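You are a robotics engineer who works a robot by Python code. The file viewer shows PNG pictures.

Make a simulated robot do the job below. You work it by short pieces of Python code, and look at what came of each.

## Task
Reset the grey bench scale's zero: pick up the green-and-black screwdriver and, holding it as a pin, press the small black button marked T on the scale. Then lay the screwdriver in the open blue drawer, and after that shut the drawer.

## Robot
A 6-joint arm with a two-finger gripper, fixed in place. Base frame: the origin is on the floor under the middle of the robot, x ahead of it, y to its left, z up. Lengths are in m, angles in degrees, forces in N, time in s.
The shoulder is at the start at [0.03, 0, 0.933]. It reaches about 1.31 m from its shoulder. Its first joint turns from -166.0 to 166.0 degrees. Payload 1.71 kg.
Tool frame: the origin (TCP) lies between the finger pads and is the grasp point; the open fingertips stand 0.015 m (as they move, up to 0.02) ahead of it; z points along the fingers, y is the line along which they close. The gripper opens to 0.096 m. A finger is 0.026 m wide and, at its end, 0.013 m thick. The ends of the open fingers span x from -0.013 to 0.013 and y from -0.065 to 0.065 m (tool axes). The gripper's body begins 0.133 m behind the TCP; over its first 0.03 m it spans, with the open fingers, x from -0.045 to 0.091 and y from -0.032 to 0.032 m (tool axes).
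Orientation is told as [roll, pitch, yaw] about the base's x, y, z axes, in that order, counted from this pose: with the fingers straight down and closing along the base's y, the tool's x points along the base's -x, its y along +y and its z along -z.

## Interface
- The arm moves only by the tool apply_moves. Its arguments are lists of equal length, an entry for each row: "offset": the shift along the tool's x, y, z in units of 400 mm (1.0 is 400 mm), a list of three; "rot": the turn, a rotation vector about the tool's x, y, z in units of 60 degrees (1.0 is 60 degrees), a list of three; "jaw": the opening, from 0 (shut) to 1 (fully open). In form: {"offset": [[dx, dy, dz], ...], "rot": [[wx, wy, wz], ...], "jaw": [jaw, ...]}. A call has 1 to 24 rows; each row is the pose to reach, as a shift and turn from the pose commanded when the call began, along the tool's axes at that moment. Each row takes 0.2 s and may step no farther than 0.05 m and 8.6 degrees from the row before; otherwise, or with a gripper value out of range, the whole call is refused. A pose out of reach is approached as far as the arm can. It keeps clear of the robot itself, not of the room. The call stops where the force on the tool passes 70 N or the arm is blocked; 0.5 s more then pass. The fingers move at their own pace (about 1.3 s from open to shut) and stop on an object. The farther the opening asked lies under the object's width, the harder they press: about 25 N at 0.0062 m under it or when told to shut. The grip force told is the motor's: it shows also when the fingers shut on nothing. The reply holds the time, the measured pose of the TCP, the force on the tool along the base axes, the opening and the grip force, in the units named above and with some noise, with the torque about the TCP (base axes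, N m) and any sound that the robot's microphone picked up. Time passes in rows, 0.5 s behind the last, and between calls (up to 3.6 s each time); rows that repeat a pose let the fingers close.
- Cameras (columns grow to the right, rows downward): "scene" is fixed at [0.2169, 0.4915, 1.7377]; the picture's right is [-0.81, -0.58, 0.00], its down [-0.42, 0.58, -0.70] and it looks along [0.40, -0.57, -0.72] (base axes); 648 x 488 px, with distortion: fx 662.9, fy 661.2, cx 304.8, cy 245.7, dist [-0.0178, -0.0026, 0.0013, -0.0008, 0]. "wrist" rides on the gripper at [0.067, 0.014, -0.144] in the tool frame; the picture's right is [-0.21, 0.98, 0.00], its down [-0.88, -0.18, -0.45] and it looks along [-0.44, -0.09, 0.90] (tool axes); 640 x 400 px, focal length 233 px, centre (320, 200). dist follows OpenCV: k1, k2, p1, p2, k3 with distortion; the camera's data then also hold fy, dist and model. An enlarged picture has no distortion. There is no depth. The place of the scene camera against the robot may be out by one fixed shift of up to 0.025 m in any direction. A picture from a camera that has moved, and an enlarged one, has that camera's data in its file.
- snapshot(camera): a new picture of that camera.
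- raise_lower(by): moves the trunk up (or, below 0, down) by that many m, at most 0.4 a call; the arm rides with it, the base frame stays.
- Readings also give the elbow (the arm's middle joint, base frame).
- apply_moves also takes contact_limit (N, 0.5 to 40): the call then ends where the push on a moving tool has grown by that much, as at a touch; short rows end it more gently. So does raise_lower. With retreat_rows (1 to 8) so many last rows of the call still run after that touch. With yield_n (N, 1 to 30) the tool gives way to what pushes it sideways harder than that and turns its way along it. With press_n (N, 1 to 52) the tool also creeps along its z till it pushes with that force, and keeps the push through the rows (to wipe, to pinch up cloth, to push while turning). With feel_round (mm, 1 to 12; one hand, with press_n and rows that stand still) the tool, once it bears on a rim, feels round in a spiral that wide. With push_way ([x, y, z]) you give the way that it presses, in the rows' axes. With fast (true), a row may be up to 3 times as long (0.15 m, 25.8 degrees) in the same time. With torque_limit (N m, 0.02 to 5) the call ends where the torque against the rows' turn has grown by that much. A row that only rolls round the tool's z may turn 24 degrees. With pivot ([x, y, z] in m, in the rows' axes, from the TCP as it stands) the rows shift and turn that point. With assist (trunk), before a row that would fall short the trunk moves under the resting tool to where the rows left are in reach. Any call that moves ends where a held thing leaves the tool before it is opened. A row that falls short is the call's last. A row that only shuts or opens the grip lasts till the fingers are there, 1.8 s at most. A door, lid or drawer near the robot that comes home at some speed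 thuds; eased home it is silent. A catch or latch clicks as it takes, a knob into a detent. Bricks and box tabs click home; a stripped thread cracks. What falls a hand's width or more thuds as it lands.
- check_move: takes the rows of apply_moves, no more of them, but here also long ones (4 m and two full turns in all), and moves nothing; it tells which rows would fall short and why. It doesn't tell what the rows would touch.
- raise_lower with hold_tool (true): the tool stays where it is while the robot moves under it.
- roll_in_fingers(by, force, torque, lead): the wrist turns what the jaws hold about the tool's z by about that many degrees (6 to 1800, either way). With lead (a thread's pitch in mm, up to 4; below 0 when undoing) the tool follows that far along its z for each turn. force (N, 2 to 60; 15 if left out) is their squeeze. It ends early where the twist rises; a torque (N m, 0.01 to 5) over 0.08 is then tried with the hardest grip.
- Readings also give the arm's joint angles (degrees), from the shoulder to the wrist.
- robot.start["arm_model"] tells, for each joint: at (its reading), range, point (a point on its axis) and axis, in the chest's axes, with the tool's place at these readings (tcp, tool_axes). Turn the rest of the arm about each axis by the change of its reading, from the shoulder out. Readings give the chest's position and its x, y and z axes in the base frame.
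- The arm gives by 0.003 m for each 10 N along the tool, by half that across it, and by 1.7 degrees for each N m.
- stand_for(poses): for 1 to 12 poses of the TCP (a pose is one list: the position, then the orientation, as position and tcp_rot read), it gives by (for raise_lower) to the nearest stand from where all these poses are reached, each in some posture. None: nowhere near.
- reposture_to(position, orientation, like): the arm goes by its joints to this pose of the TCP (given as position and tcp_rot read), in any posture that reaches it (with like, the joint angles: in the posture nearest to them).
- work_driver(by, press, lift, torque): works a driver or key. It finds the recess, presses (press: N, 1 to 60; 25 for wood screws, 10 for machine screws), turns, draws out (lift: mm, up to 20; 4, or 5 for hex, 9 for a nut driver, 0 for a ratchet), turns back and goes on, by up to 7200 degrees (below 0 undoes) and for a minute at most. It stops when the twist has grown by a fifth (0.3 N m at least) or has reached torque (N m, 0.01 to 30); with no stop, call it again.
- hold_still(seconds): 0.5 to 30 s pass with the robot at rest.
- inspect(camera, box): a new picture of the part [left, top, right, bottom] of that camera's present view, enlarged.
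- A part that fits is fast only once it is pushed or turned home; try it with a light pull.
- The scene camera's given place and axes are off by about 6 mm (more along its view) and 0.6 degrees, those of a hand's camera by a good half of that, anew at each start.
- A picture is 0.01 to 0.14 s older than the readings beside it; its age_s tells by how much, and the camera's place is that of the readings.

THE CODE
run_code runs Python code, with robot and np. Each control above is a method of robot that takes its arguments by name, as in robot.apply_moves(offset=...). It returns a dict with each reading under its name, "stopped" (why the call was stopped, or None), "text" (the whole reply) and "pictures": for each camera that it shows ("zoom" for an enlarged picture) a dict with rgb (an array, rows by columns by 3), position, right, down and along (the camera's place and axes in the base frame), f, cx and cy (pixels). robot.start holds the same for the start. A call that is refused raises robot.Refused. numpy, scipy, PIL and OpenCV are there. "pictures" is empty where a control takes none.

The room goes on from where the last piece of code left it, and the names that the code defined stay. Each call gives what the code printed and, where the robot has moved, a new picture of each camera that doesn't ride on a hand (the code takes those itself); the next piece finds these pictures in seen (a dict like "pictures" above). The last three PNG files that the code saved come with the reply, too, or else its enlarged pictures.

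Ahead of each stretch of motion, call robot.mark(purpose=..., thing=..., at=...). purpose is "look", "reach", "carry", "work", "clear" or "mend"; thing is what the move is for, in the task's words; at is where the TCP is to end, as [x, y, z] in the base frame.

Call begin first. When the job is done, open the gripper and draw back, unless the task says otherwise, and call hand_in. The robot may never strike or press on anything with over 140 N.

Request:
begin()

```text
The code runs in /workdir/runs/start0.
t: 0.0
position: [0.5007, -0.2722, 1.139]
tcp_rot: [0.0, 0.1, -0.2]
wrist_force: [0.1, 0.5, 0.2]
moment: [0.04, 0.03, 0.02]
gripper_width: 0.096
grip_force: 0.1
joint angles: [31.1, -3.9, 0.0, 94.1, 0.4, 89.3, -31.1]
elbow: [0.0027, 0.0189, 1.4305]
trunk travel left (down, up): [-0.1, 0.29]
chest position: [0.0147, 0.0005, 0.9326]
chest axes: [[0.9999, -0.0004, -0.0156], [0.0004, 1.0, 0.0], [0.0156, 0.0, 0.9999]]
at 0 s; pictures: scene
```

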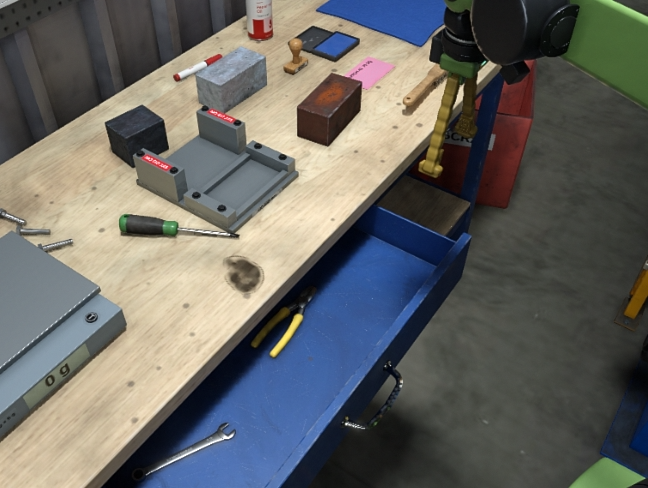

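```python
import pprint
s=robot.start
print({k:v for k,v in s.items() if k not in('pictures',)})
for k,p in s['pictures'].items():
    print(k,{a:b for a,b in p.items() if a!='rgb'})
from PIL import Image
w=robot.snapshot(camera='wrist')
print(w['text'])
pw=w['pictures']['wrist']
print({a:b for a,b in pw.items() if a!='rgb'})
Image.fromarray(pw['rgb']).resize((1280,800),Image.LANCZOS).save('w0.png')
z=robot.inspect(camera='scene',box=[100,180,260,270])
z1=z['pictures']['zoom'];print({a:b for a,b in z1.items() if a!='rgb'},z1['rgb'].shape)
Image.fromarray(z1['rgb']).save('z1.png')
z=robot.inspect(camera='scene',box=[0,260,160,440])
z2=z['pictures']['zoom']
Image.fromarray(z2['rgb']).save('z2.png')
```

```text
{'stopped': None, 'text': 't: 0.0\nposition: [0.5007, -0.2722, 1.139]\ntcp_rot: [0.0, 0.1, -0.2]\nwrist_force: [0.1, 0.5, 0.2]\nmoment: [0.04, 0.03, 0.02]\ngripper_width: 0.096\ngrip_force: 0.1\njoint angles: [31.1, -3.9, 0.0, 94.1, 0.4, 89.3, -31.1]\nelbow: [0.0027, 0.0189, 1.4305]\ntrunk travel left (down, up): [-0.1, 0.29]\nchest position: [0.0147, 0.0005, 0.9326]\nchest axes: [[0.9999, -0.0004, -0.0156], [0.0004, 1.0, 0.0], [0.0156, 0.0, 0.9999]]', 't': 0.0, 'position': [0.5007, -0.2722, 1.139], 'tcp_rot': [0.0, 0.1, -0.2], 'wrist_force': [0.1, 0.5, 0.2], 'moment': [0.04, 0.03, 0.02], 'gripper_width': 0.096, 'grip_force': 0.1, 'joint angles': [31.1, -3.9, 0.0, 94.1, 0.4, 89.3, -31.1], 'elbow': [0.0027, 0.0189, 1.4305], 'trunk travel left (down, up)': [-0.1, 0.29], 'chest position': [0.0147, 0.0005, 0.9326], 'chest axes': [[0.9999, -0.0004, -0.0156], [0.0004, 1.0, 0.0], [0.0156, 0.0, 0.9999]], 'arm_model': {'at': [31.13, -3.9, 0.0, 94.09, 0.39, 89.26, -31.1], 'range': [[-164.0, 164.0], [-52.0, 84.0], [0.0, 0.0], [28.0, 167.0], [-164.0, 164.0], [-115.0, 115.0], [-172.0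, 172.0]], 'point': [[0.0182, 0.0, -0.1773], [0.0154, 0.0, 0.0006], [0.0044, 0.0053, 0.1499], [-0.0214, 0.0176, 0.4982], [0.3725, -0.22, 0.4715], [0.4581, -0.2717, 0.4728], [0.4601, -0.2718, 0.4078]], 'axis': [[0.0156, 0.0, -0.9999], [0.0, 0.0, 0.0], [0.0, 0.0, 0.0], [0.0, 0.0, 0.0], [0.8559, -0.5169, 0.0133], [0.5167, 0.856, 0.0148], [0.0301, -0.0008, -0.9996]], 'slides': [False, False, False, False, False, False, False], 'tcp': [0.4657, -0.2719, 0.2209], 'tool_axes': [[-0.9996, 0.0005, -0.0301], [0.0005, 1.0, -0.0008], [0.0301, -0.0008, -0.9996]]}}
scene {'position': array([0.2169, 0.4915, 1.7377]), 'right': array([-0.815 , -0.5795,  0.    ]), 'down': array([-0.4154,  0.5842, -0.6973]), 'along': array([ 0.4041, -0.5683, -0.7168]), 'f': 662.9, 'cx': 304.8, 'cy': 245.7, 'fy': 661.2, 'dist': array([-0.0178, -0.0026,  0.0013, -0.0008,  0.    ]), 'model': 'radial', 'age_s': 0.035}
wrist {'position': array([ 0.4335, -0.2579,  1.2835]), 'right': array([0.207 , 0.9784, 0.0012]), 'down': array([ 0.877 , -0.1861,  0.4431]), 'along': array([ 0.4338, -0.0908, -0.8965]), 'f': 232.8, 'cx': 320.0, 'cy': 200.0, 'age_s': 0.039}
taken
{'position': array([ 0.4335, -0.2579,  1.2835]), 'right': array([0.207 , 0.9784, 0.0012]), 'down': array([ 0.877 , -0.1861,  0.4431]), 'along': array([ 0.4338, -0.0908, -0.8965]), 'f': 232.8, 'cx': 320.0, 'cy': 200.0, 'age_s': 0.039}
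{'position': array([0.2169, 0.4915, 1.7377]), 'right': array([-0.815 , -0.5795,  0.    ]), 'down': array([-0.4154,  0.5842, -0.6973]), 'along': array([ 0.4041, -0.5683, -0.7168]), 'f': 2679.0, 'cx': 828.8, 'cy': 327.9, 'age_s': 0.035} (488, 648, 3)
at 0 s; pictures: w0.png, z1.png, z2.png
```

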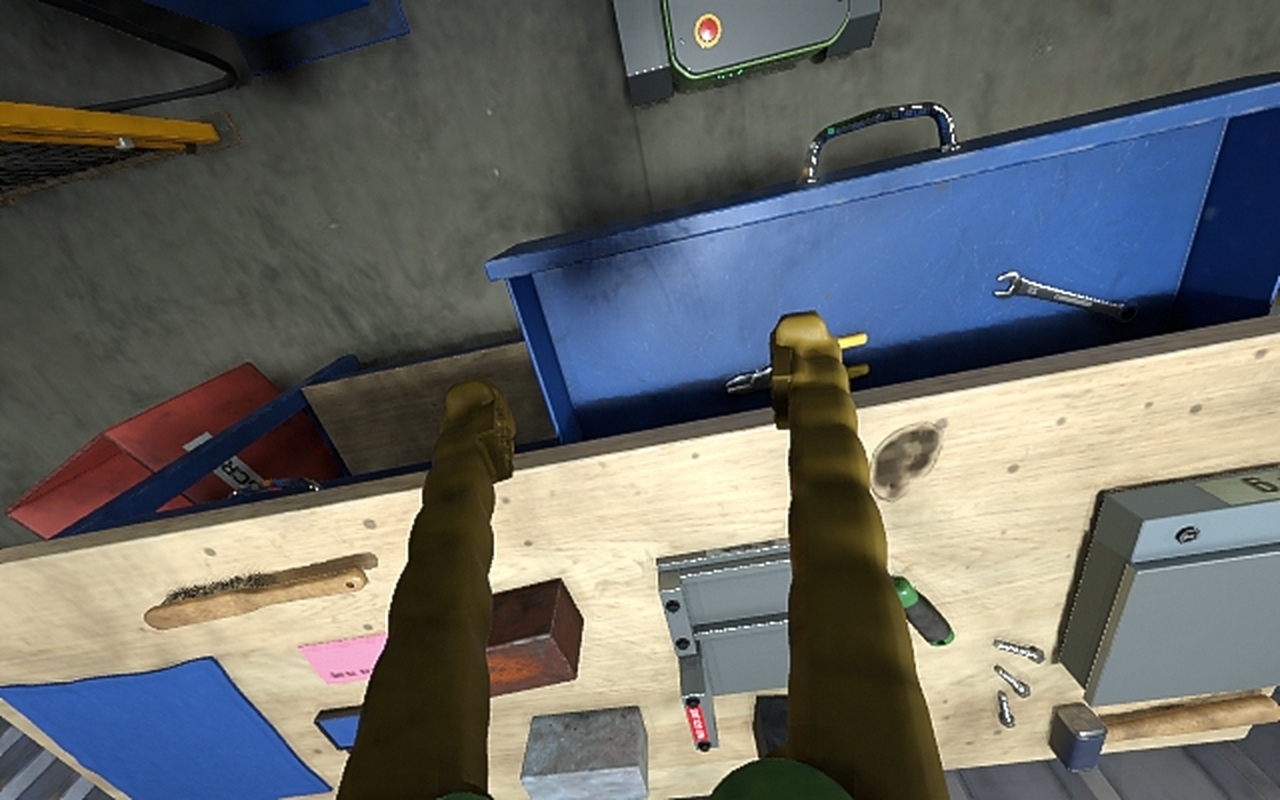

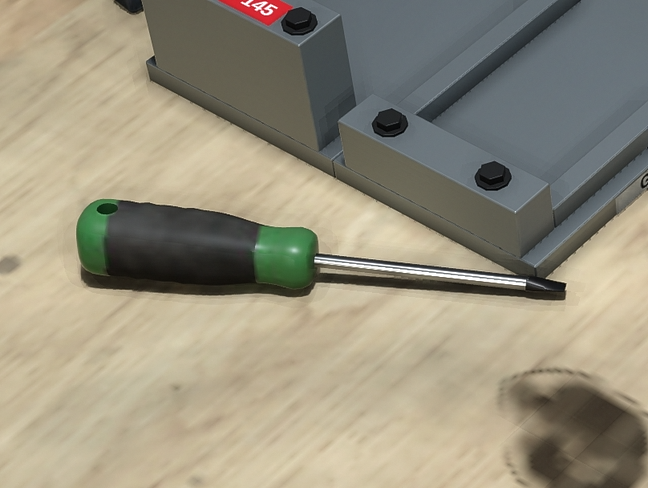

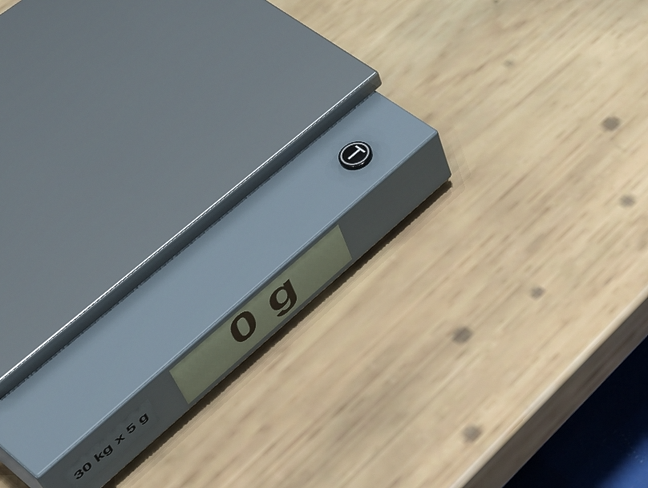

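```python
import cv2
from scipy.spatial.transform import Rotation as Rot
np.set_printoptions(precision=4,suppress=True)
def ray(p,u,v):
    if 'dist' in p and p.get('dist') is not None:
        K=np.array([[p['f'],0,p['cx']],[0,p.get('fy',p['f']),p['cy']],[0,0,1]])
        x,y=cv2.undistortPoints(np.array([[[u,v]]],float),K,np.array(p['dist']))[0,0]
    else:
        x,y=(u-p['cx'])/p['f'],(v-p['cy'])/p.get('fy',p['f'])
    d=x*np.array(p['right'])+y*np.array(p['down'])+np.array(p['along'])
    return np.array(p['position'],float),d/np.linalg.norm(d)
def onz(p,u,v,z,sh=0):
    o,d=ray(p,u,v);o=o+sh
    return o+d*(z-o[2])/d[2]
def tri(rs):
    A=np.zeros((3,3));b=np.zeros(3)
    for o,d in rs:
        M=np.eye(3)-np.outer(d,d);A+=M;b+=M@o
    X=np.linalg.solve(A,b)
    return X,[round(float(np.linalg.norm(np.cross(X-o,d))),4) for o,d in rs]
def proj(p,X):
    r=np.array(X)-np.array(p['position'])
    x,y,z=r@p['right'],r@p['down'],r@p['along']
    x/=z;y/=z
    if 'dist' in p:
        k1,k2,p1,p2,k3=p['dist'];r2=x*x+y*y;f=1+k1*r2+k2*r2*r2
        x,y=x*f+2*p1*x*y+p2*(r2+2*x*x),y*f+p1*(r2+2*y*y)+2*p2*x*y
    return np.array([p['f']*x+p['cx'],p.get('fy',p['f'])*y+p['cy']])
def zoom(cam,box,name):
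    z=robot.inspect(camera=cam,box=box)['pictures']['zoom']
    Image.fromarray(z['rgb']).save(name);return z
ps=s['pictures']['scene']
wz1=zoom('wrist',[520,220,640,295],'a.png')
wz2=zoom('wrist',[410,270,540,370],'b.png')
sz3=zoom('scene',[390,80,510,190],'c.png')
```

```text
at 0 s; pictures: a.png, b.png, c.png
```

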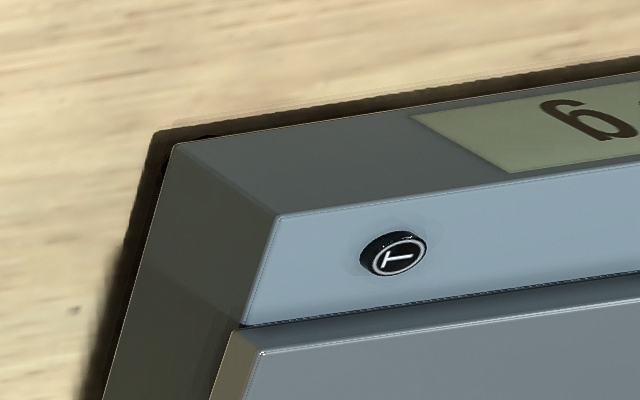

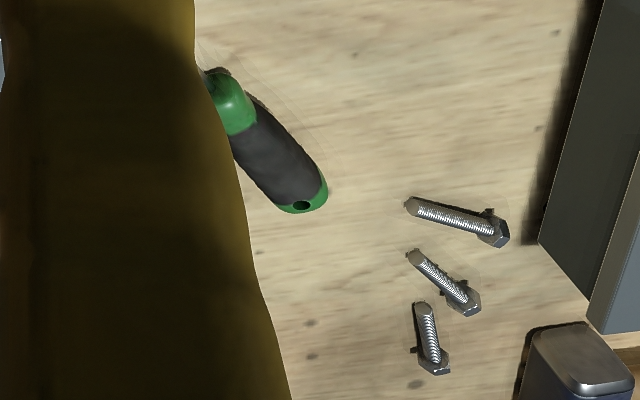

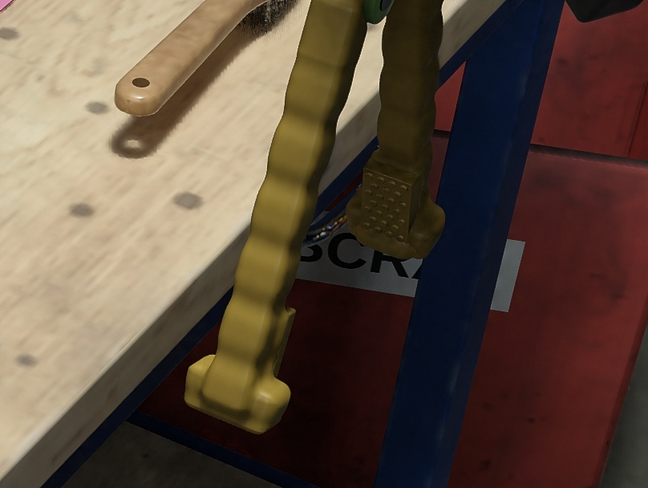

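```python
pairs={
'button':((z2,355.5,154),(wz1,396,257.5)),
'scale top corner':((z2,437,132),(wz1,277,216)),
'scale bot corner':((z2,451,177),(wz1,175,144)),
'lcd top':((z2,339,226),(wz1,510,173)),
'lcd bot':((z2,353,261),(wz1,409,115)),
'hole':((z1,107,209),(wz2,302,205)),
'knot':((ps,244,275),(pw,453,230)),
'drawer front corner':((ps,470,237),(pw,243,132)),
'plierstip':((ps,273,355),(pw,433,170)),
'wrench open':((ps,229,430),(pw,502,142)),
'handle R':((ps,388,366),(pw,404,90)),
'handle L':((ps,345,422),(pw,475,74)),
'brush hole':((sz3,141,83),(pw,175,292.5)),
}
for k,(a,b) in pairs.items():
    print(k,*tri([ray(*a),ray(*b)]))
tcp=np.array(s['position'])
for y in (-1,1):
  for x in(-1,1):
    for w_ in (0.048,0.065):
      print(y,x,w_,proj(sz3,tcp+[x*0.013,y*w_,-0.015]))
```

```text
button [0.8345 0.1754 0.9536] [0.0014, 0.0014]
scale top corner [0.8123 0.1363 0.9486] [0.001, 0.001]
scale bot corner [0.8119 0.1368 0.9086] [0.0015, 0.0015]
lcd top [0.8102 0.2114 0.9464] [0.0017, 0.0017]
lcd bot [0.81   0.2115 0.9139] [0.0017, 0.0017]
hole [ 0.972  -0.0235  0.9327] [0.0011, 0.0011]
knot [ 0.7336 -0.0562  0.9021] [0.0018, 0.0018]
drawer front corner [ 0.4771 -0.4098  0.8523] [0.0023, 0.0023]
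plierstip [ 0.6626 -0.0329  0.7564] [0.0036, 0.0036]
wrench open [0.632  0.1237 0.75  ] [0.0014, 0.0014]
handle R [ 0.472  -0.1045  0.797 ] [0.003, 0.003]
handle L [0.4731 0.0251 0.7967] [0.002, 0.002]
brush hole [ 0.7325 -0.6122  0.9535] [0.0001, 0.0001]
-1 -1 0.048 [403.1546 275.7319]
-1 -1 0.065 [424.4428 251.7369]
-1 1 0.048 [335.3772 249.659 ]
-1 1 0.065 [357.0837 226.1529]
1 -1 0.048 [274.8638 420.3344]
1 -1 0.065 [250.6041 447.6786]
1 1 0.048 [204.6554 391.2181]
1 1 0.065 [179.9532 417.9681]
at 0 s; pictures: none, as the robot has not moved
```

```python
for zt in (0.90,0.905):
    print('zt',zt)
    for n,(u,v,h) in {'butt':(77,236,0.016),'green/black':(106,238,0.016),'neck':(256,255,0.014),'front':(317,259,0.013),'blade':(527,285,0.01),'tip':(565,288,0.009)}.items():
        print(n,onz(z1,u,v,zt+h))
    for uv in ((100,470),(250,315),(375,192),(480,85)):
        print('edge scene',onz(ps,*uv,zt))
    for uv in ((100,264),(300,222),(450,195),(630,160)):
        print('edge wrist',onz(pw,*uv,zt))
a=zoom('scene',[300,330,440,450],'a.png')
b=zoom('wrist',[380,30,510,110],'b.png')
c=zoom('scene',[90,190,490,488],'c.png')
```

```text
zt 0.9
butt [ 0.9843 -0.0134  0.916 ]
green/black [ 0.9729 -0.0199  0.916 ]
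neck [ 0.9129 -0.0518  0.914 ]
front [ 0.8901 -0.0662  0.913 ]
blade [ 0.8064 -0.1095  0.91  ]
tip [ 0.7924 -0.1184  0.909 ]
edge scene [0.6694 0.3243 0.9   ]
edge scene [0.6707 0.0045 0.9   ]
edge scene [ 0.663  -0.3679  0.9   ]
edge scene [ 0.6602 -0.8335  0.9   ]
edge wrist [ 0.6704 -0.7851  0.9   ]
edge wrist [ 0.6573 -0.3442  0.9   ]
edge wrist [ 0.6582 -0.0632  0.9   ]
edge wrist [0.6542 0.2334 0.9   ]
zt 0.905
butt [ 0.9796 -0.0103  0.921 ]
green/black [ 0.9683 -0.0168  0.921 ]
neck [ 0.9087 -0.0485  0.919 ]
front [ 0.886  -0.0628  0.918 ]
blade [ 0.8028 -0.1059  0.915 ]
tip [ 0.7889 -0.1148  0.914 ]
edge scene [0.6667 0.3253 0.905 ]
edge scene [0.668  0.0074 0.905 ]
edge scene [ 0.6603 -0.3628  0.905 ]
edge scene [ 0.6575 -0.8256  0.905 ]
edge wrist [ 0.6673 -0.7782  0.905 ]
edge wrist [ 0.6544 -0.3431  0.905 ]
edge wrist [ 0.6553 -0.0658  0.905 ]
edge wrist [0.6513 0.227  0.905 ]
at 0 s; pictures: a.png, b.png, c.png
```

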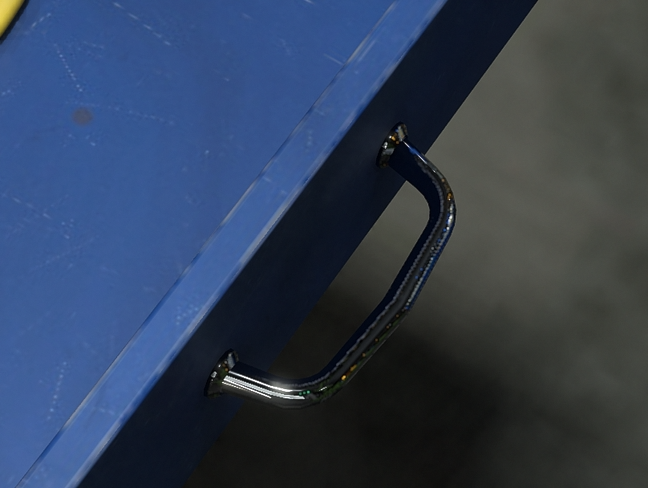

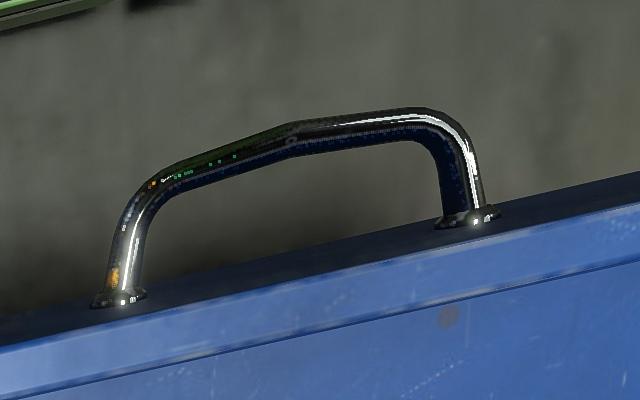

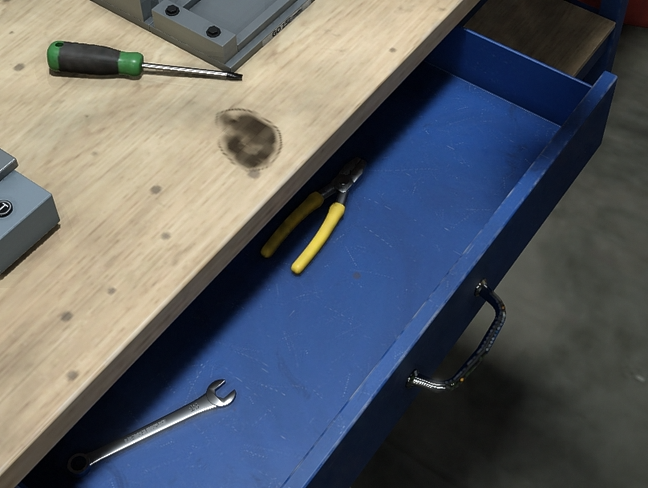

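```python
za,zb,zc=a,b,c
for k,(p1,p2) in {'hR':((za,393,145),(zb,119,298)),'hL':((za,221,372),(zb,467,217)),'hmid':((za,400,305),(zb,293,139)),'spot':((za,83,116),(zb,448,317))}.items():
    print(k,*tri([ray(*p1),ray(*p2)]))
for uv in ((300,270),(355,165),(265,252),(228,390),(80,465),(440,70),(560,126)):
    print(uv,onz(zc,*uv,0.748))
print('drawer front top', onz(za,80,488,0.852),onz(za,448,0,0.852),onz(za,20,488,0.852),onz(za,400,0,0.852))
# arm model
am=s['arm_model']
q0=np.array(am['at']);P=np.array(am['point']);AX=np.array(am['axis'])
h=np.array([0.5167,0.856,0.008]);h/=np.linalg.norm(h)
AX[1]=h;AX[3]=h;AX[2]=[0,0,1]
AX=AX/np.linalg.norm(AX,axis=1)[:,None]
CH=np.array(s['chest axes']).T;CP=np.array(s['chest position'])
print(CP+CH@np.array(am['tcp']), CH.T@np.array(am['tcp'])+CP)
R0=np.diag([-1.,1,-1])
def R_of(rpy): return Rot.from_euler('xyz',rpy,degrees=True).as_matrix()@R0
def rpy_of(R): return Rot.from_matrix(R@R0.T).as_euler('xyz',degrees=True)
print(R_of(s['tcp_rot']),CH@np.array(am['tool_axes']).T)
```

```text
hR [ 0.4726 -0.1041  0.7972] [0.0023, 0.0023]
hL [0.4729 0.0249 0.7967] [0.0012, 0.0012]
hmid [ 0.4324 -0.04    0.7979] [0.0028, 0.0028]
spot [ 0.5274 -0.0062  0.8619] [0.0298, 0.0298]
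(300, 270) [ 0.6584 -0.0382  0.748 ]
(355, 165) [ 0.6964 -0.1983  0.748 ]
(265, 252) [ 0.7052 -0.0347  0.748 ]
(228, 390) [0.6295 0.1208 0.748 ]
(80, 465) [0.6947 0.2645 0.748 ]
(440, 70) [ 0.6995 -0.397   0.748 ]
(560, 126) [ 0.5241 -0.3992  0.748 ]
drawer front top [0.4726 0.1194 0.852 ] [ 0.4731 -0.1437  0.852 ] [0.49   0.1317 0.852 ] [ 0.4891 -0.1323  0.852 ]
[ 0.4837 -0.2716  1.1462] [ 0.477  -0.2712  1.1607]
[[-1.      0.0035 -0.0017]
 [ 0.0035  1.      0.    ]
 [ 0.0017  0.     -1.    ]] [[-1.      0.0009  0.0145]
 [ 0.0009  1.     -0.0008]
 [-0.0145 -0.0008 -1.    ]]
at 0 s; pictures: none, as the robot has not moved
```

```python
from scipy.optimize import least_squares
from scipy.spatial.transform import Slerp
T0=np.array(am['tcp']);TA=np.array(am['tool_axes']).T
def fk(q):
    p=T0.copy();R=TA.copy()
    for i in (6,5,4,3,1,0):
        r=Rot.from_rotvec(AX[i]*np.radians(q[i]-q0[i])).as_matrix()
        p=P[i]+r@(p-P[i]);R=r@R
    return CP+CH@p+np.array([0.017,0,-0.007]),CH@R
def ik(p,R,qi):
    idx=[0,1,3,4,5,6]
    def f(x):
        q=np.zeros(7);q[idx]=x;pp,RR=fk(q)
        return np.r_[pp-p,0.3*Rot.from_matrix(RR@R.T).as_rotvec()]
    r=least_squares(f,np.array(qi)[idx]);q=np.zeros(7);q[idx]=r.x
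    return q,np.linalg.norm(r.fun)
for uv in ((148,78),(335,175),(538,278)): print('fixture',onz(z1,*uv,0.903))
print('block top',onz(z1,305,45,0.96))
g=np.array([0.9415,-0.034,0.924])
for yawp in (45,60,75):
    q=q0.copy();print('yaw',yawp)
    q,e=ik(g,R_of([0,0,28.7]),q);print(q.round(0),round(e,4))
    for t in np.linspace(0,1,7):
        p=(g+[0,0,0.1])*(1-t)+t*np.array([0.8345,0.175,1.16])
        q,e=ik(p,R_of([0,-90*t,28.7+(yawp-28.7)*t]),q);print(q.round(0),round(e,4))
a=zoom('wrist',[100,215,190,265],'a.png')
b=zoom('scene',[420,105,490,160],'b.png')
```

```text
fixture [ 1.0493 -0.1175  0.903 ]
fixture [ 0.9296 -0.1186  0.903 ]
fixture [ 0.8102 -0.1208  0.903 ]
block top [ 0.9513 -0.1333  0.96  ]
yaw 45
[  2.  44.   0.  54.   0.  82. -31.] 0.0
[  2.  42.   0.  47.   0.  91. -31.] 0.0
[  2.  32.   0.  61.   9.  75. -35.] 0.0
[  3.  24.   0.  73.  20.  60. -43.] 0.0
[  3.  18.   0.  82.  37.  49. -57.] 0.0
[  3.  14.   0.  90.  61.  42. -78.] 0.0
[   2.   12.    0.   97.   88.   43. -102.] 0.0
[   0.   13.    0.  101.  111.   50. -121.] 0.0
yaw 60
[  2.  44.   0.  54.   0.  82. -31.] 0.0
[  2.  42.   0.  47.   0.  91. -31.] 0.0
[  2.  32.   0.  61.   9.  75. -38.] 0.0
[  3.  25.   0.  71.  22.  63. -49.] 0.0
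[  4.  20.   0.  80.  41.  55. -65.] 0.0
[  5.  17.   0.  86.  62.  53. -84.] 0.0
[   5.   17.    0.   91.   83.   57. -102.] 0.0
[   4.   18.    0.   94.  100.   66. -114.] 0.0
yaw 75
[  2.  44.   0.  54.   0.  82. -31.] 0.0
[  2.  42.   0.  47.   0.  91. -31.] 0.0
[  3.  32.   0.  60.  10.  76. -40.] 0.0
[  4.  26.   0.  70.  24.  65. -55.] 0.0
[  5.  22.   0.  77.  43.  61. -72.] 0.0
[  7.  21.   0.  82.  62.  63. -89.] 0.0
[   7.   22.    0.   84.   79.   71. -102.] 0.0
[   5.   25.    0.   85.   93.   81. -110.] 0.0
at 0 s; pictures: a.png, b.png
```

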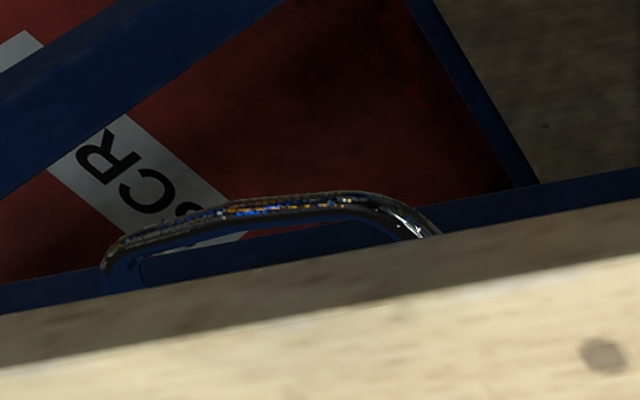

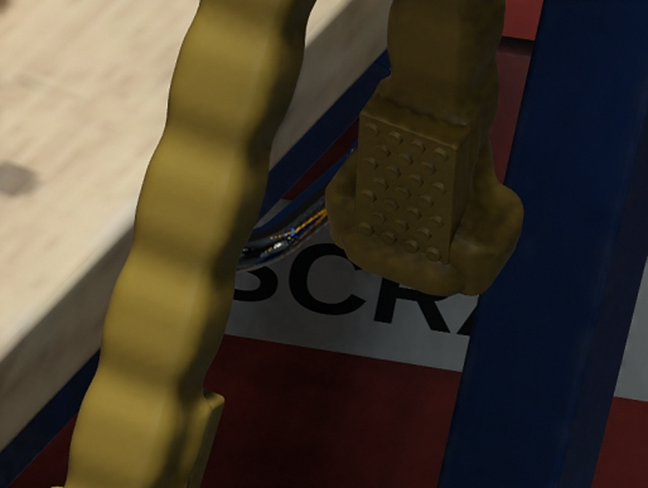

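```python
print('closed neighbour handle',onz(a,225,215,0.798))
state=dict(s)
def cur(): return np.array(state['position'],float),R_of(state['tcp_rot'])
def rows_for(poses,base=None):
    p0,Rb=base if base else cur()
    off=[(Rb.T@(p-p0)/0.4).tolist() for p,R,j in poses]
    rot=[(Rot.from_matrix(Rb.T@R).as_rotvec()/np.radians(60)).tolist() for p,R,j in poses]
    return dict(offset=off,rot=rot,jaw=[float(j) for p,R,j in poses])
def steps(poses):
    p,R=cur();m=0;a=0
    for pp,RR,j in poses:
        m=max(m,np.linalg.norm(pp-p));a=max(a,np.degrees(Rot.from_matrix(R.T@RR).magnitude()));p,R=pp,RR
    return round(m,4),round(a,2)
def go(poses,**kw):
    global state
    r=robot.apply_moves(**rows_for(poses),**kw);state=r;print(r['text']);return r
def ease(n,k=0.25):
    t=(np.arange(n)+0.5)/n;v=np.minimum(1,np.minimum(t,1-t)/k);return np.cumsum(v)/v.sum()
def bez(pts,t):
    pts=[np.array(p,float) for p in pts]
    while len(pts)>1: pts=[a*(1-t)+b*t for a,b in zip(pts,pts[1:])]
    return pts[0]
def slerp(Ra,Rb,t): return Ra@Rot.from_rotvec(t*Rot.from_matrix(Ra.T@Rb).as_rotvec()).as_matrix()
p0,Ra=cur();Rg=R_of([0,0,28.7])
pre=np.array([0.9415,-0.034,1.0])
poses=[(bez([p0,[0.72,-0.15,1.13],[0.93,-0.04,1.09],pre],t),slerp(Ra,Rg,min(1,t*1.1)),1-0.32*min(1,t*1.5)) for t in ease(18)]
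print(steps(poses));print(robot.check_move(**rows_for(poses))['text'])
robot.mark(purpose='reach',thing='green-and-black screwdriver',at=[0.9415,-0.034,0.924])
r=go(poses)
pw1=robot.snapshot(camera='wrist')['pictures']['wrist']
Image.fromarray(pw1['rgb']).resize((1280,800),Image.LANCZOS).save('w.png')
```

```text
closed neighbour handle [ 0.6859 -0.8019  0.798 ]
(np.float64(0.0534), np.float64(2.35))
every row is in reach
Traceback (most recent call last):
  File "code7", line 30, in <module>
    r=go(poses)
  File "code7", line 17, in go
    r=robot.apply_moves(**rows_for(poses),**kw);state=r;print(r['text']);return r
Refused: row 5 steps farther than a row can; nothing moved
at 0 s; pictures: scene
```

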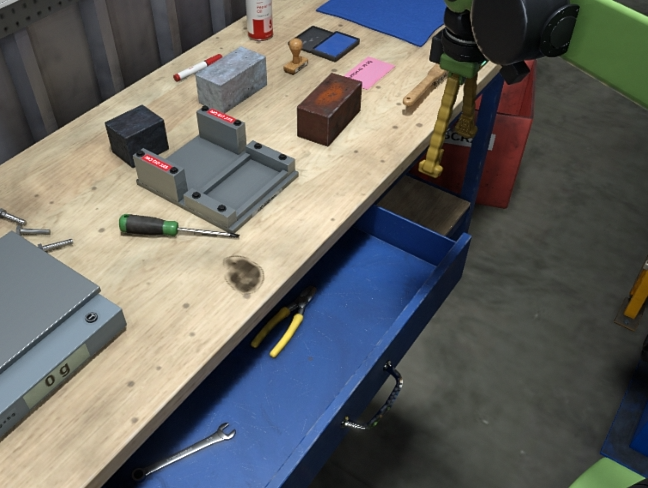

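```python
poses=[(bez([p0,[0.72,-0.15,1.13],[0.93,-0.04,1.09],pre],t),slerp(Ra,Rg,min(1,t*1.1)),1-0.32*min(1,t*1.5)) for t in ease(20)]
print(steps(poses))
r=go(poses)
pw1=robot.snapshot(camera='wrist')['pictures']['wrist']
Image.fromarray(pw1['rgb']).resize((1280,800),Image.LANCZOS).save('w.png')
```

```text
(np.float64(0.0476), np.float64(2.12))
t: 5.2
position: [0.9403, -0.0327, 0.9997]
tcp_rot: [-0.4, 0.1, 29.0]
wrist_force: [0.6, -0.3, -0.7]
moment: [-0.03, -0.01, 0.01]
gripper_width: 0.0647
grip_force: 0.0
joint angles: [2.0, 41.7, 0.0, 94.7, -0.3, 89.0, -31.0]
elbow: [0.3613, -0.0104, 1.3054]
joints allow a turn about the tool's z of: [200.0, -140.0]
trunk travel left (down, up): [-0.1, 0.29]
chest position: [0.0151, 0.0005, 0.9326]
chest axes: [[0.9999, -0.0003, -0.016], [0.0003, 1.0, 0.0], [0.016, 0.0, 0.9999]]
at 5 s; pictures: scene, w.png
```

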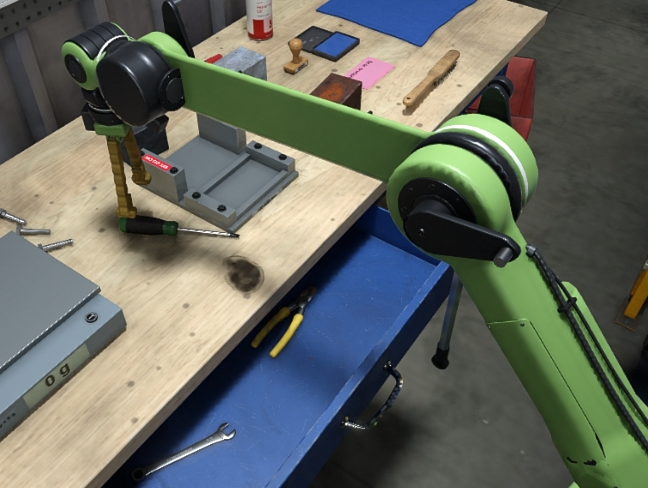

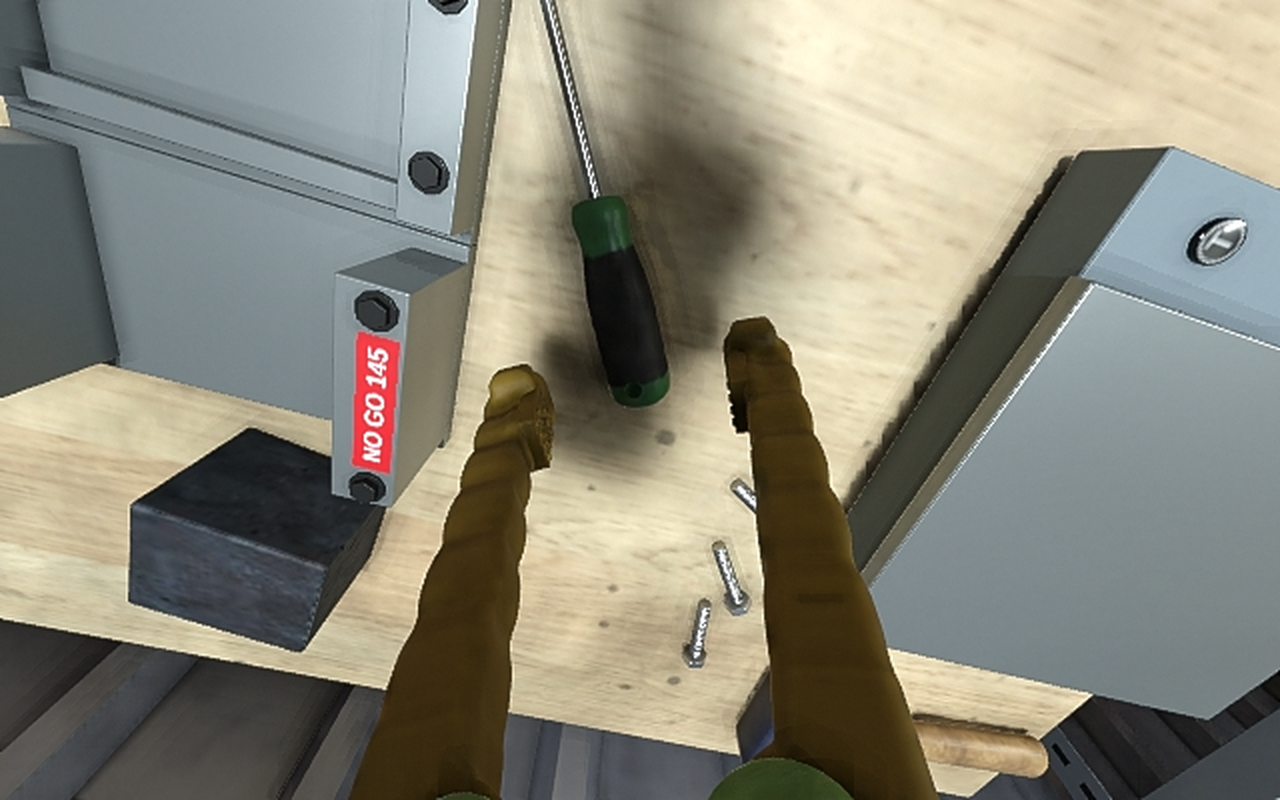

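```python
w1a=zoom('wrist',[230,85,390,215],'a.png')
w1b=zoom('wrist',[520,65,640,150],'b.png')
s1c=zoom('scene',[90,160,200,245],'c.png')
```

```text
at 5 s; pictures: a.png, b.png, c.png
```

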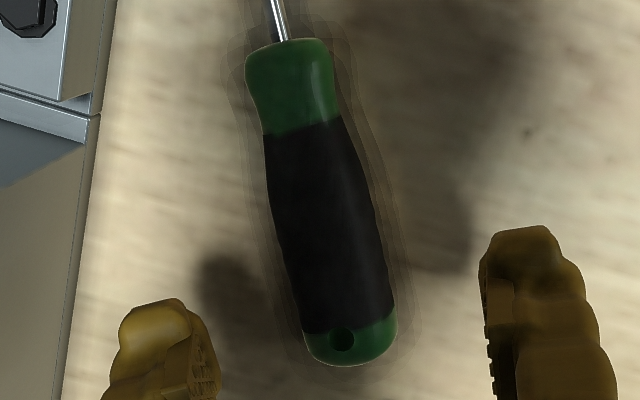

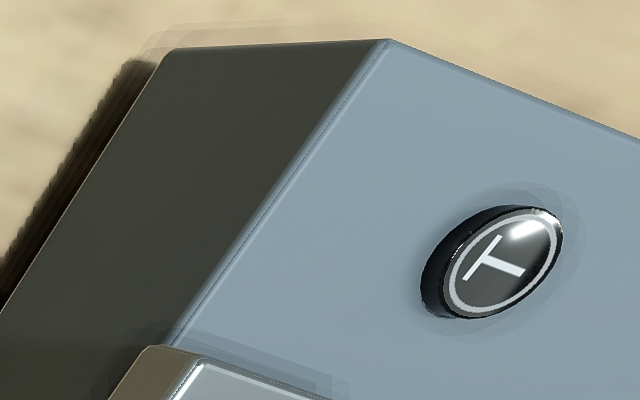

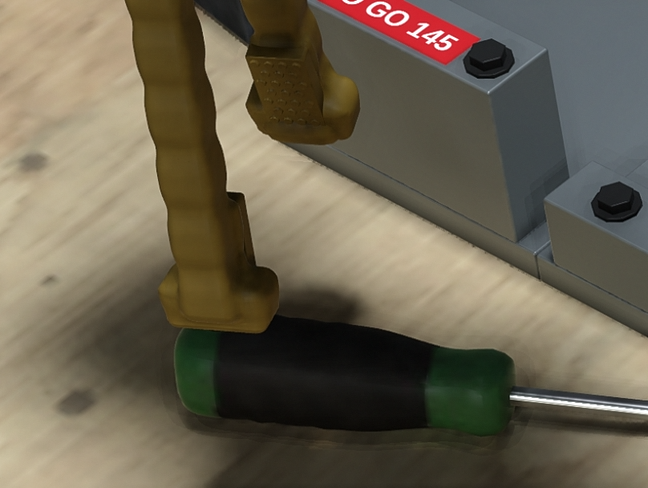

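```python
B3=[ray(z2,355.5,154),ray(wz1,396,257.5),ray(w1b,503,263)]
print('button',tri(B3),tri(B3[1:]),tri([B3[0],B3[2]]))
H3=[ray(z1,107,209),ray(wz2,302,205),ray(w1a,342,339)]
print('hole',tri(H3),tri(H3[1:]),tri([H3[0],H3[2]]))
C3=[ray(z2,437,132),ray(wz1,277,216),ray(w1b,388,40)]
print('corner',tri(C3),tri(C3[1:]),tri([C3[0],C3[2]]))
C3=[ray(z2,451,177),ray(wz1,175,144),ray(w1b,167,50)]
print('corner b',tri(C3),tri(C3[1:]),tri([C3[0],C3[2]]))
for zc_ in (0.916,0.919):
  for uv in ((281,41),(290,80),(303,127),(325,220),(347,320),(353,366)):
    print(uv,onz(w1a,*uv,zc_))
  print(onz(pw1,273,1,zc_-0.003))
print('dia',np.linalg.norm(onz(w1a,272,225,0.918)-onz(w1a,375,203,0.918)))
print('button dia',np.linalg.norm(onz(w1b,455,316,0.9536)-onz(w1b,550,210,0.9536)))
pc,Rc=cur()
for y in(-1,1):
  for x in (-1,1):
    for w_ in (0.0325,0.047):
      print(y,x,w_,proj(s1c,pc+Rc@np.array([x*0.013,y*w_,0.017])), proj(w1a,pc+Rc@np.array([x*0.013,y*w_,0.017])))
```

```text
button (array([0.8333, 0.1742, 0.953 ]), [0.0015, 0.0025, 0.0028]) (array([0.8323, 0.1703, 0.9558]), [0.0019, 0.0019]) (array([0.8328, 0.1745, 0.9511]), [0.0017, 0.0017])
hole (array([ 0.9715, -0.0248,  0.9324]), [0.0016, 0.0016, 0.0022]) (array([ 0.9684, -0.0266,  0.9366]), [0.0009, 0.0009]) (array([ 0.9736, -0.0258,  0.9282]), [0.001, 0.001])
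corner (array([0.811 , 0.1349, 0.9484]), [0.0017, 0.002, 0.0028]) (array([0.8101, 0.1318, 0.9508]), [0.0017, 0.0017]) (array([0.8106, 0.135 , 0.9467]), [0.0019, 0.0019])
corner b (array([0.8111, 0.1351, 0.9078]), [0.0018, 0.0028, 0.0033]) (array([0.8103, 0.1316, 0.9112]), [0.0023, 0.0023]) (array([0.8107, 0.135 , 0.9051]), [0.0019, 0.0019])
(281, 41) [ 0.8912 -0.0699  0.916 ]
(290, 80) [ 0.9008 -0.0646  0.916 ]
(303, 127) [ 0.9127 -0.0573  0.916 ]
(325, 220) [ 0.9388 -0.0426  0.916 ]
(347, 320) [ 0.9706 -0.0254  0.916 ]
(353, 366) [ 0.9872 -0.0181  0.916 ]
[ 0.8295 -0.1059  0.913 ]
(281, 41) [ 0.891  -0.0696  0.919 ]
(290, 80) [ 0.9005 -0.0644  0.919 ]
(303, 127) [ 0.9122 -0.0572  0.919 ]
(325, 220) [ 0.938  -0.0428  0.919 ]
(347, 320) [ 0.9694 -0.0258  0.919 ]
(353, 366) [ 0.9857 -0.0185  0.919 ]
[ 0.8301 -0.1052  0.916 ]
dia 0.03405629168308314
button dia 0.017896562950418464
-1 -1 0.0325 [270.5048 148.7321] [237.679  382.1222]
-1 -1 0.047 [284.0306 117.9203] [183.6541 392.2693]
-1 1 0.0325 [353.5004 154.8445] [208.0962 289.4174]
-1 1 0.047 [366.3382 123.9257] [150.7964 300.925 ]
1 -1 0.0325 [206.8849 293.6585] [489.7029 334.7862]
1 -1 0.047 [191.9873 327.5953] [548.2258 323.7943]
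1 1 0.0325 [293.1115 300.2866] [476.103  235.5934]
1 1 0.047 [278.9692 334.3473] [538.5041 223.0613]
at 5 s; pictures: none, as the robot has not moved
```

```python
p0,Ra=cur();Rg=R_of([0,0,29.0]);g=np.array([0.9415,-0.039,0.9235])
j0=0.68
poses=[(bez([p0,[g[0],g[1],0.97],g],t),slerp(Ra,Rg,t),j0) for t in ease(6,0.35)]
poses+=[(g,Rg,0.0)]
print(steps(poses))
robot.mark(purpose='reach',thing='green-and-black screwdriver',at=g.tolist())
r=go(poses)
w2=zoom('wrist',[160,0,480,260],'a.png')
s2=zoom('scene',[100,170,260,270],'b.png')
```

```text
(np.float64(0.0207), np.float64(0.11))
t: 7.8
position: [0.9417, -0.0376, 0.9249]
tcp_rot: [0.3, 0.0, 29.1]
wrist_force: [0.4, 0.3, 1.7]
moment: [0.01, 0.04, -0.04]
gripper_width: 0.0324
grip_force: 25.4
joint angles: [2.5, 43.8, 0.0, 102.7, 0.3, 89.3, -31.4]
elbow: [0.3727, -0.0159, 1.2925]
joints allow a turn about the tool's z of: [200.0, -140.0]
trunk travel left (down, up): [-0.1, 0.29]
chest position: [0.015, 0.0005, 0.9326]
chest axes: [[0.9999, -0.0002, -0.0158], [0.0002, 1.0, 0.0], [0.0158, 0.0, 0.9999]]
at 8 s; pictures: scene, a.png, b.png
```

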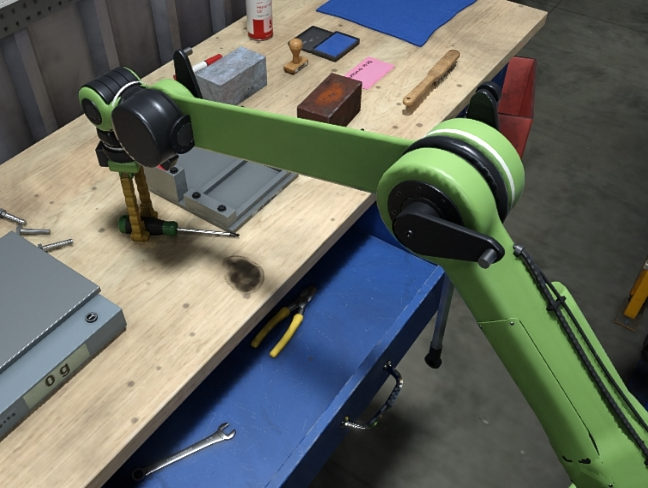

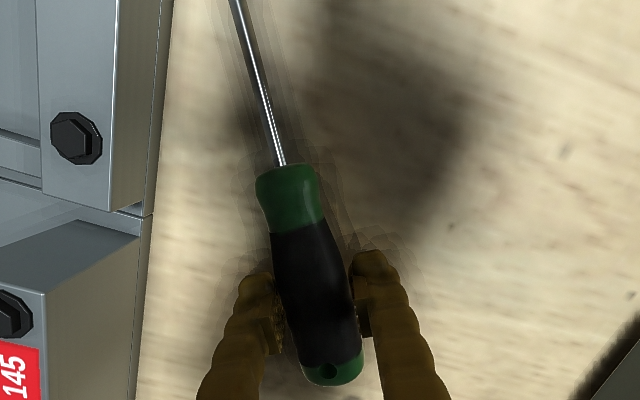

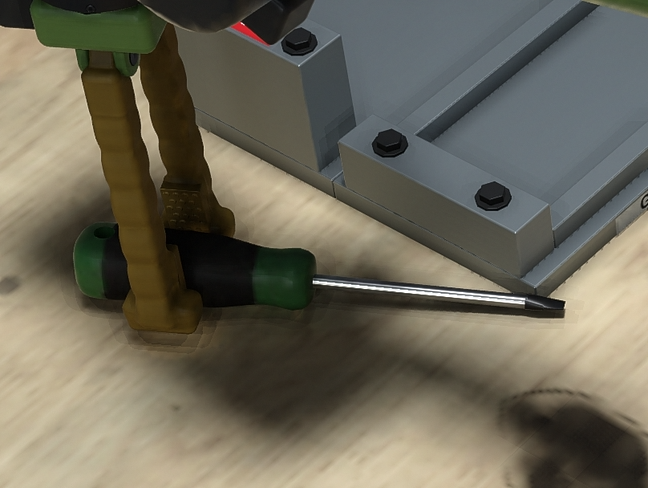

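```python
pg,Rgm=cur()
print('tip est',onz(s2,565,305,0.912), onz(s2,314,282,0.917))
print('wrist shaft in tool',Rgm.T@(onz(w2,282,165,0.917)-pg),Rgm.T@(onz(w2,236,1,0.915)-pg),Rgm.T@(onz(w2,333,384,0.919)-pg))
tip_t=np.array([0.170,0.0,0.012])
BTN=np.array([0.8330,0.1735,0.953])
tip0=pg+Rgm@tip_t
tipE=BTN+[0,0,0.032]
YAW=60;PIT=-87
def sm(x): x=np.clip(x,0,1);return x*x*(3-2*x)
poses=[]
for t in ease(24,0.2):
    u=np.clip((t-0.1)/0.85,0,1);u=0.5*u+0.5*sm(u)
    R=R_of([0,PIT*u,29.1+(YAW-29.1)*u])
    tp=bez([tip0,tip0+[0,0,0.11],[0.80,-0.02,1.03],[0.833,0.174,1.03],tipE],t)
    poses.append((tp-R@tip_t,R,0.0))
    print(round(t,2),tp,poses[-1][0],rpy_of(R).round(0))
print(steps(poses));print(robot.check_move(**rows_for(poses))['text'])
```

```text
tip est [ 0.7916 -0.1179  0.912 ] [ 0.8868 -0.0615  0.917 ]
wrist shaft in tool [ 0.0585 -0.0038  0.0079] [ 0.1116 -0.0061  0.0099] [-0.0508 -0.0046  0.0059]
0.01 [ 0.7931 -0.1202  0.9153] [ 0.9417 -0.0375  0.9273] [ 0.  0. 29.]
0.02 [ 0.7931 -0.1199  0.9222] [ 0.9417 -0.0373  0.9342] [ 0.  0. 29.]
0.05 [ 0.7932 -0.1188  0.9329] [ 0.9418 -0.0361  0.9449] [ 0.  0. 29.]
0.09 [ 0.7935 -0.1157  0.9467] [ 0.942  -0.0331  0.9587] [ 0.  0. 29.]
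0.14 [ 0.7941 -0.1093  0.9621] [ 0.9411 -0.025   0.9802] [-0. -2. 30.]
0.19 [ 0.795  -0.0996  0.9761] [ 0.9387 -0.0127  1.0051] [ 0. -6. 31.]
0.24 [ 0.7963 -0.087   0.9877] [0.9352 0.0024 1.0299] [ -0. -10.  33.]
0.29 [ 0.798  -0.0717  0.9973] [0.9302 0.0195 1.0541] [  0. -15.  35.]
0.34 [ 0.8    -0.0541  1.0049] [0.9238 0.0379 1.0775] [ -0. -21.  37.]
0.4 [ 0.8024 -0.0345  1.0108] [0.9159 0.0567 1.0994] [  0. -27.  39.]
0.45 [ 0.8052 -0.0132  1.0152] [0.9068 0.0753 1.1195] [ -0. -34.  41.]
0.5 [0.8082 0.0093 1.0181] [0.8967 0.093  1.1372] [ -0. -40.  43.]
0.55 [0.8114 0.0325 1.0197] [0.8862 0.1094 1.1521] [  0. -47.  46.]
0.6 [0.8147 0.056  1.0201] [0.8757 0.124  1.1639] [  0. -54.  48.]
0.66 [0.8181 0.0792 1.0193] [0.8657 0.1367 1.1724] [  0. -60.  50.]
0.71 [0.8215 0.1013 1.0173] [0.8567 0.1474 1.1776] [ -0. -66.  53.]
0.76 [0.8246 0.1219 1.0143] [0.8489 0.156  1.1795] [ -0. -72.  55.]
0.81 [0.8275 0.1401 1.0101] [0.8423 0.1624 1.1784] [  0. -77.  56.]
0.86 [0.8299 0.1551 1.0048] [0.8371 0.1666 1.1747] [  0. -81.  58.]
0.91 [0.8317 0.1656 0.9987] [0.8333 0.1684 1.1691] [ -0. -85.  59.]
0.95 [0.8326 0.171  0.9932] [0.831  0.1683 1.1636] [  0. -87.  60.]
0.98 [0.8329 0.173  0.9888] [0.8314 0.1703 1.1592] [  0. -87.  60.]
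0.99 [0.833  0.1735 0.986 ] [0.8315 0.1708 1.1564] [  0. -87.  60.]
1.0 [0.833  0.1735 0.985 ] [0.8315 0.1708 1.1554] [  0. -87.  60.]
(np.float64(0.0304), np.float64(7.06))
every row is in reach
at 8 s; pictures: scene
```

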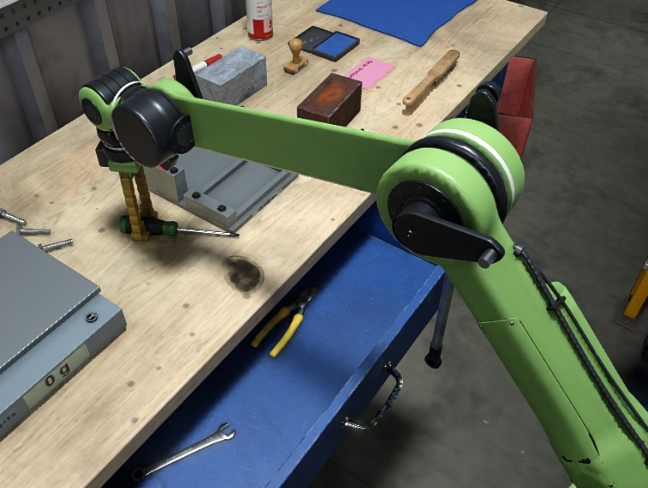

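```python
robot.mark(purpose='carry',thing='green-and-black screwdriver',at=poses[-1][0].tolist())
r=go(poses)
sn=robot.snapshot(camera='wrist');pw3=sn['pictures']['wrist']
Image.fromarray(pw3['rgb']).resize((1280,800),Image.LANCZOS).save('w.png')
s3=zoom('scene',[35,260,143,341],'a.png')
s3b=zoom('scene',[0,150,200,350],'b.png')
```

```text
t: 13.1
position: [0.8315, 0.1708, 1.1552]
tcp_rot: [-2.9, -87.2, 62.8]
wrist_force: [0.2, -0.1, -0.8]
moment: [0.01, -0.02, -0.02]
gripper_width: 0.0324
grip_force: 25.2
joint angles: [4.1, 18.5, 0.0, 119.7, 87.4, 64.0, -89.8]
elbow: [0.1858, -0.0086, 1.4096]
joints allow a turn about the tool's z of: [260.0, -80.0]
trunk travel left (down, up): [-0.1, 0.29]
chest position: [0.0149, 0.0005, 0.9326]
chest axes: [[0.9999, 0.0001, -0.0158], [-0.0001, 1.0, 0.0], [0.0158, 0.0, 0.9999]]
at 13 s; pictures: scene, w.png, a.png, b.png
```

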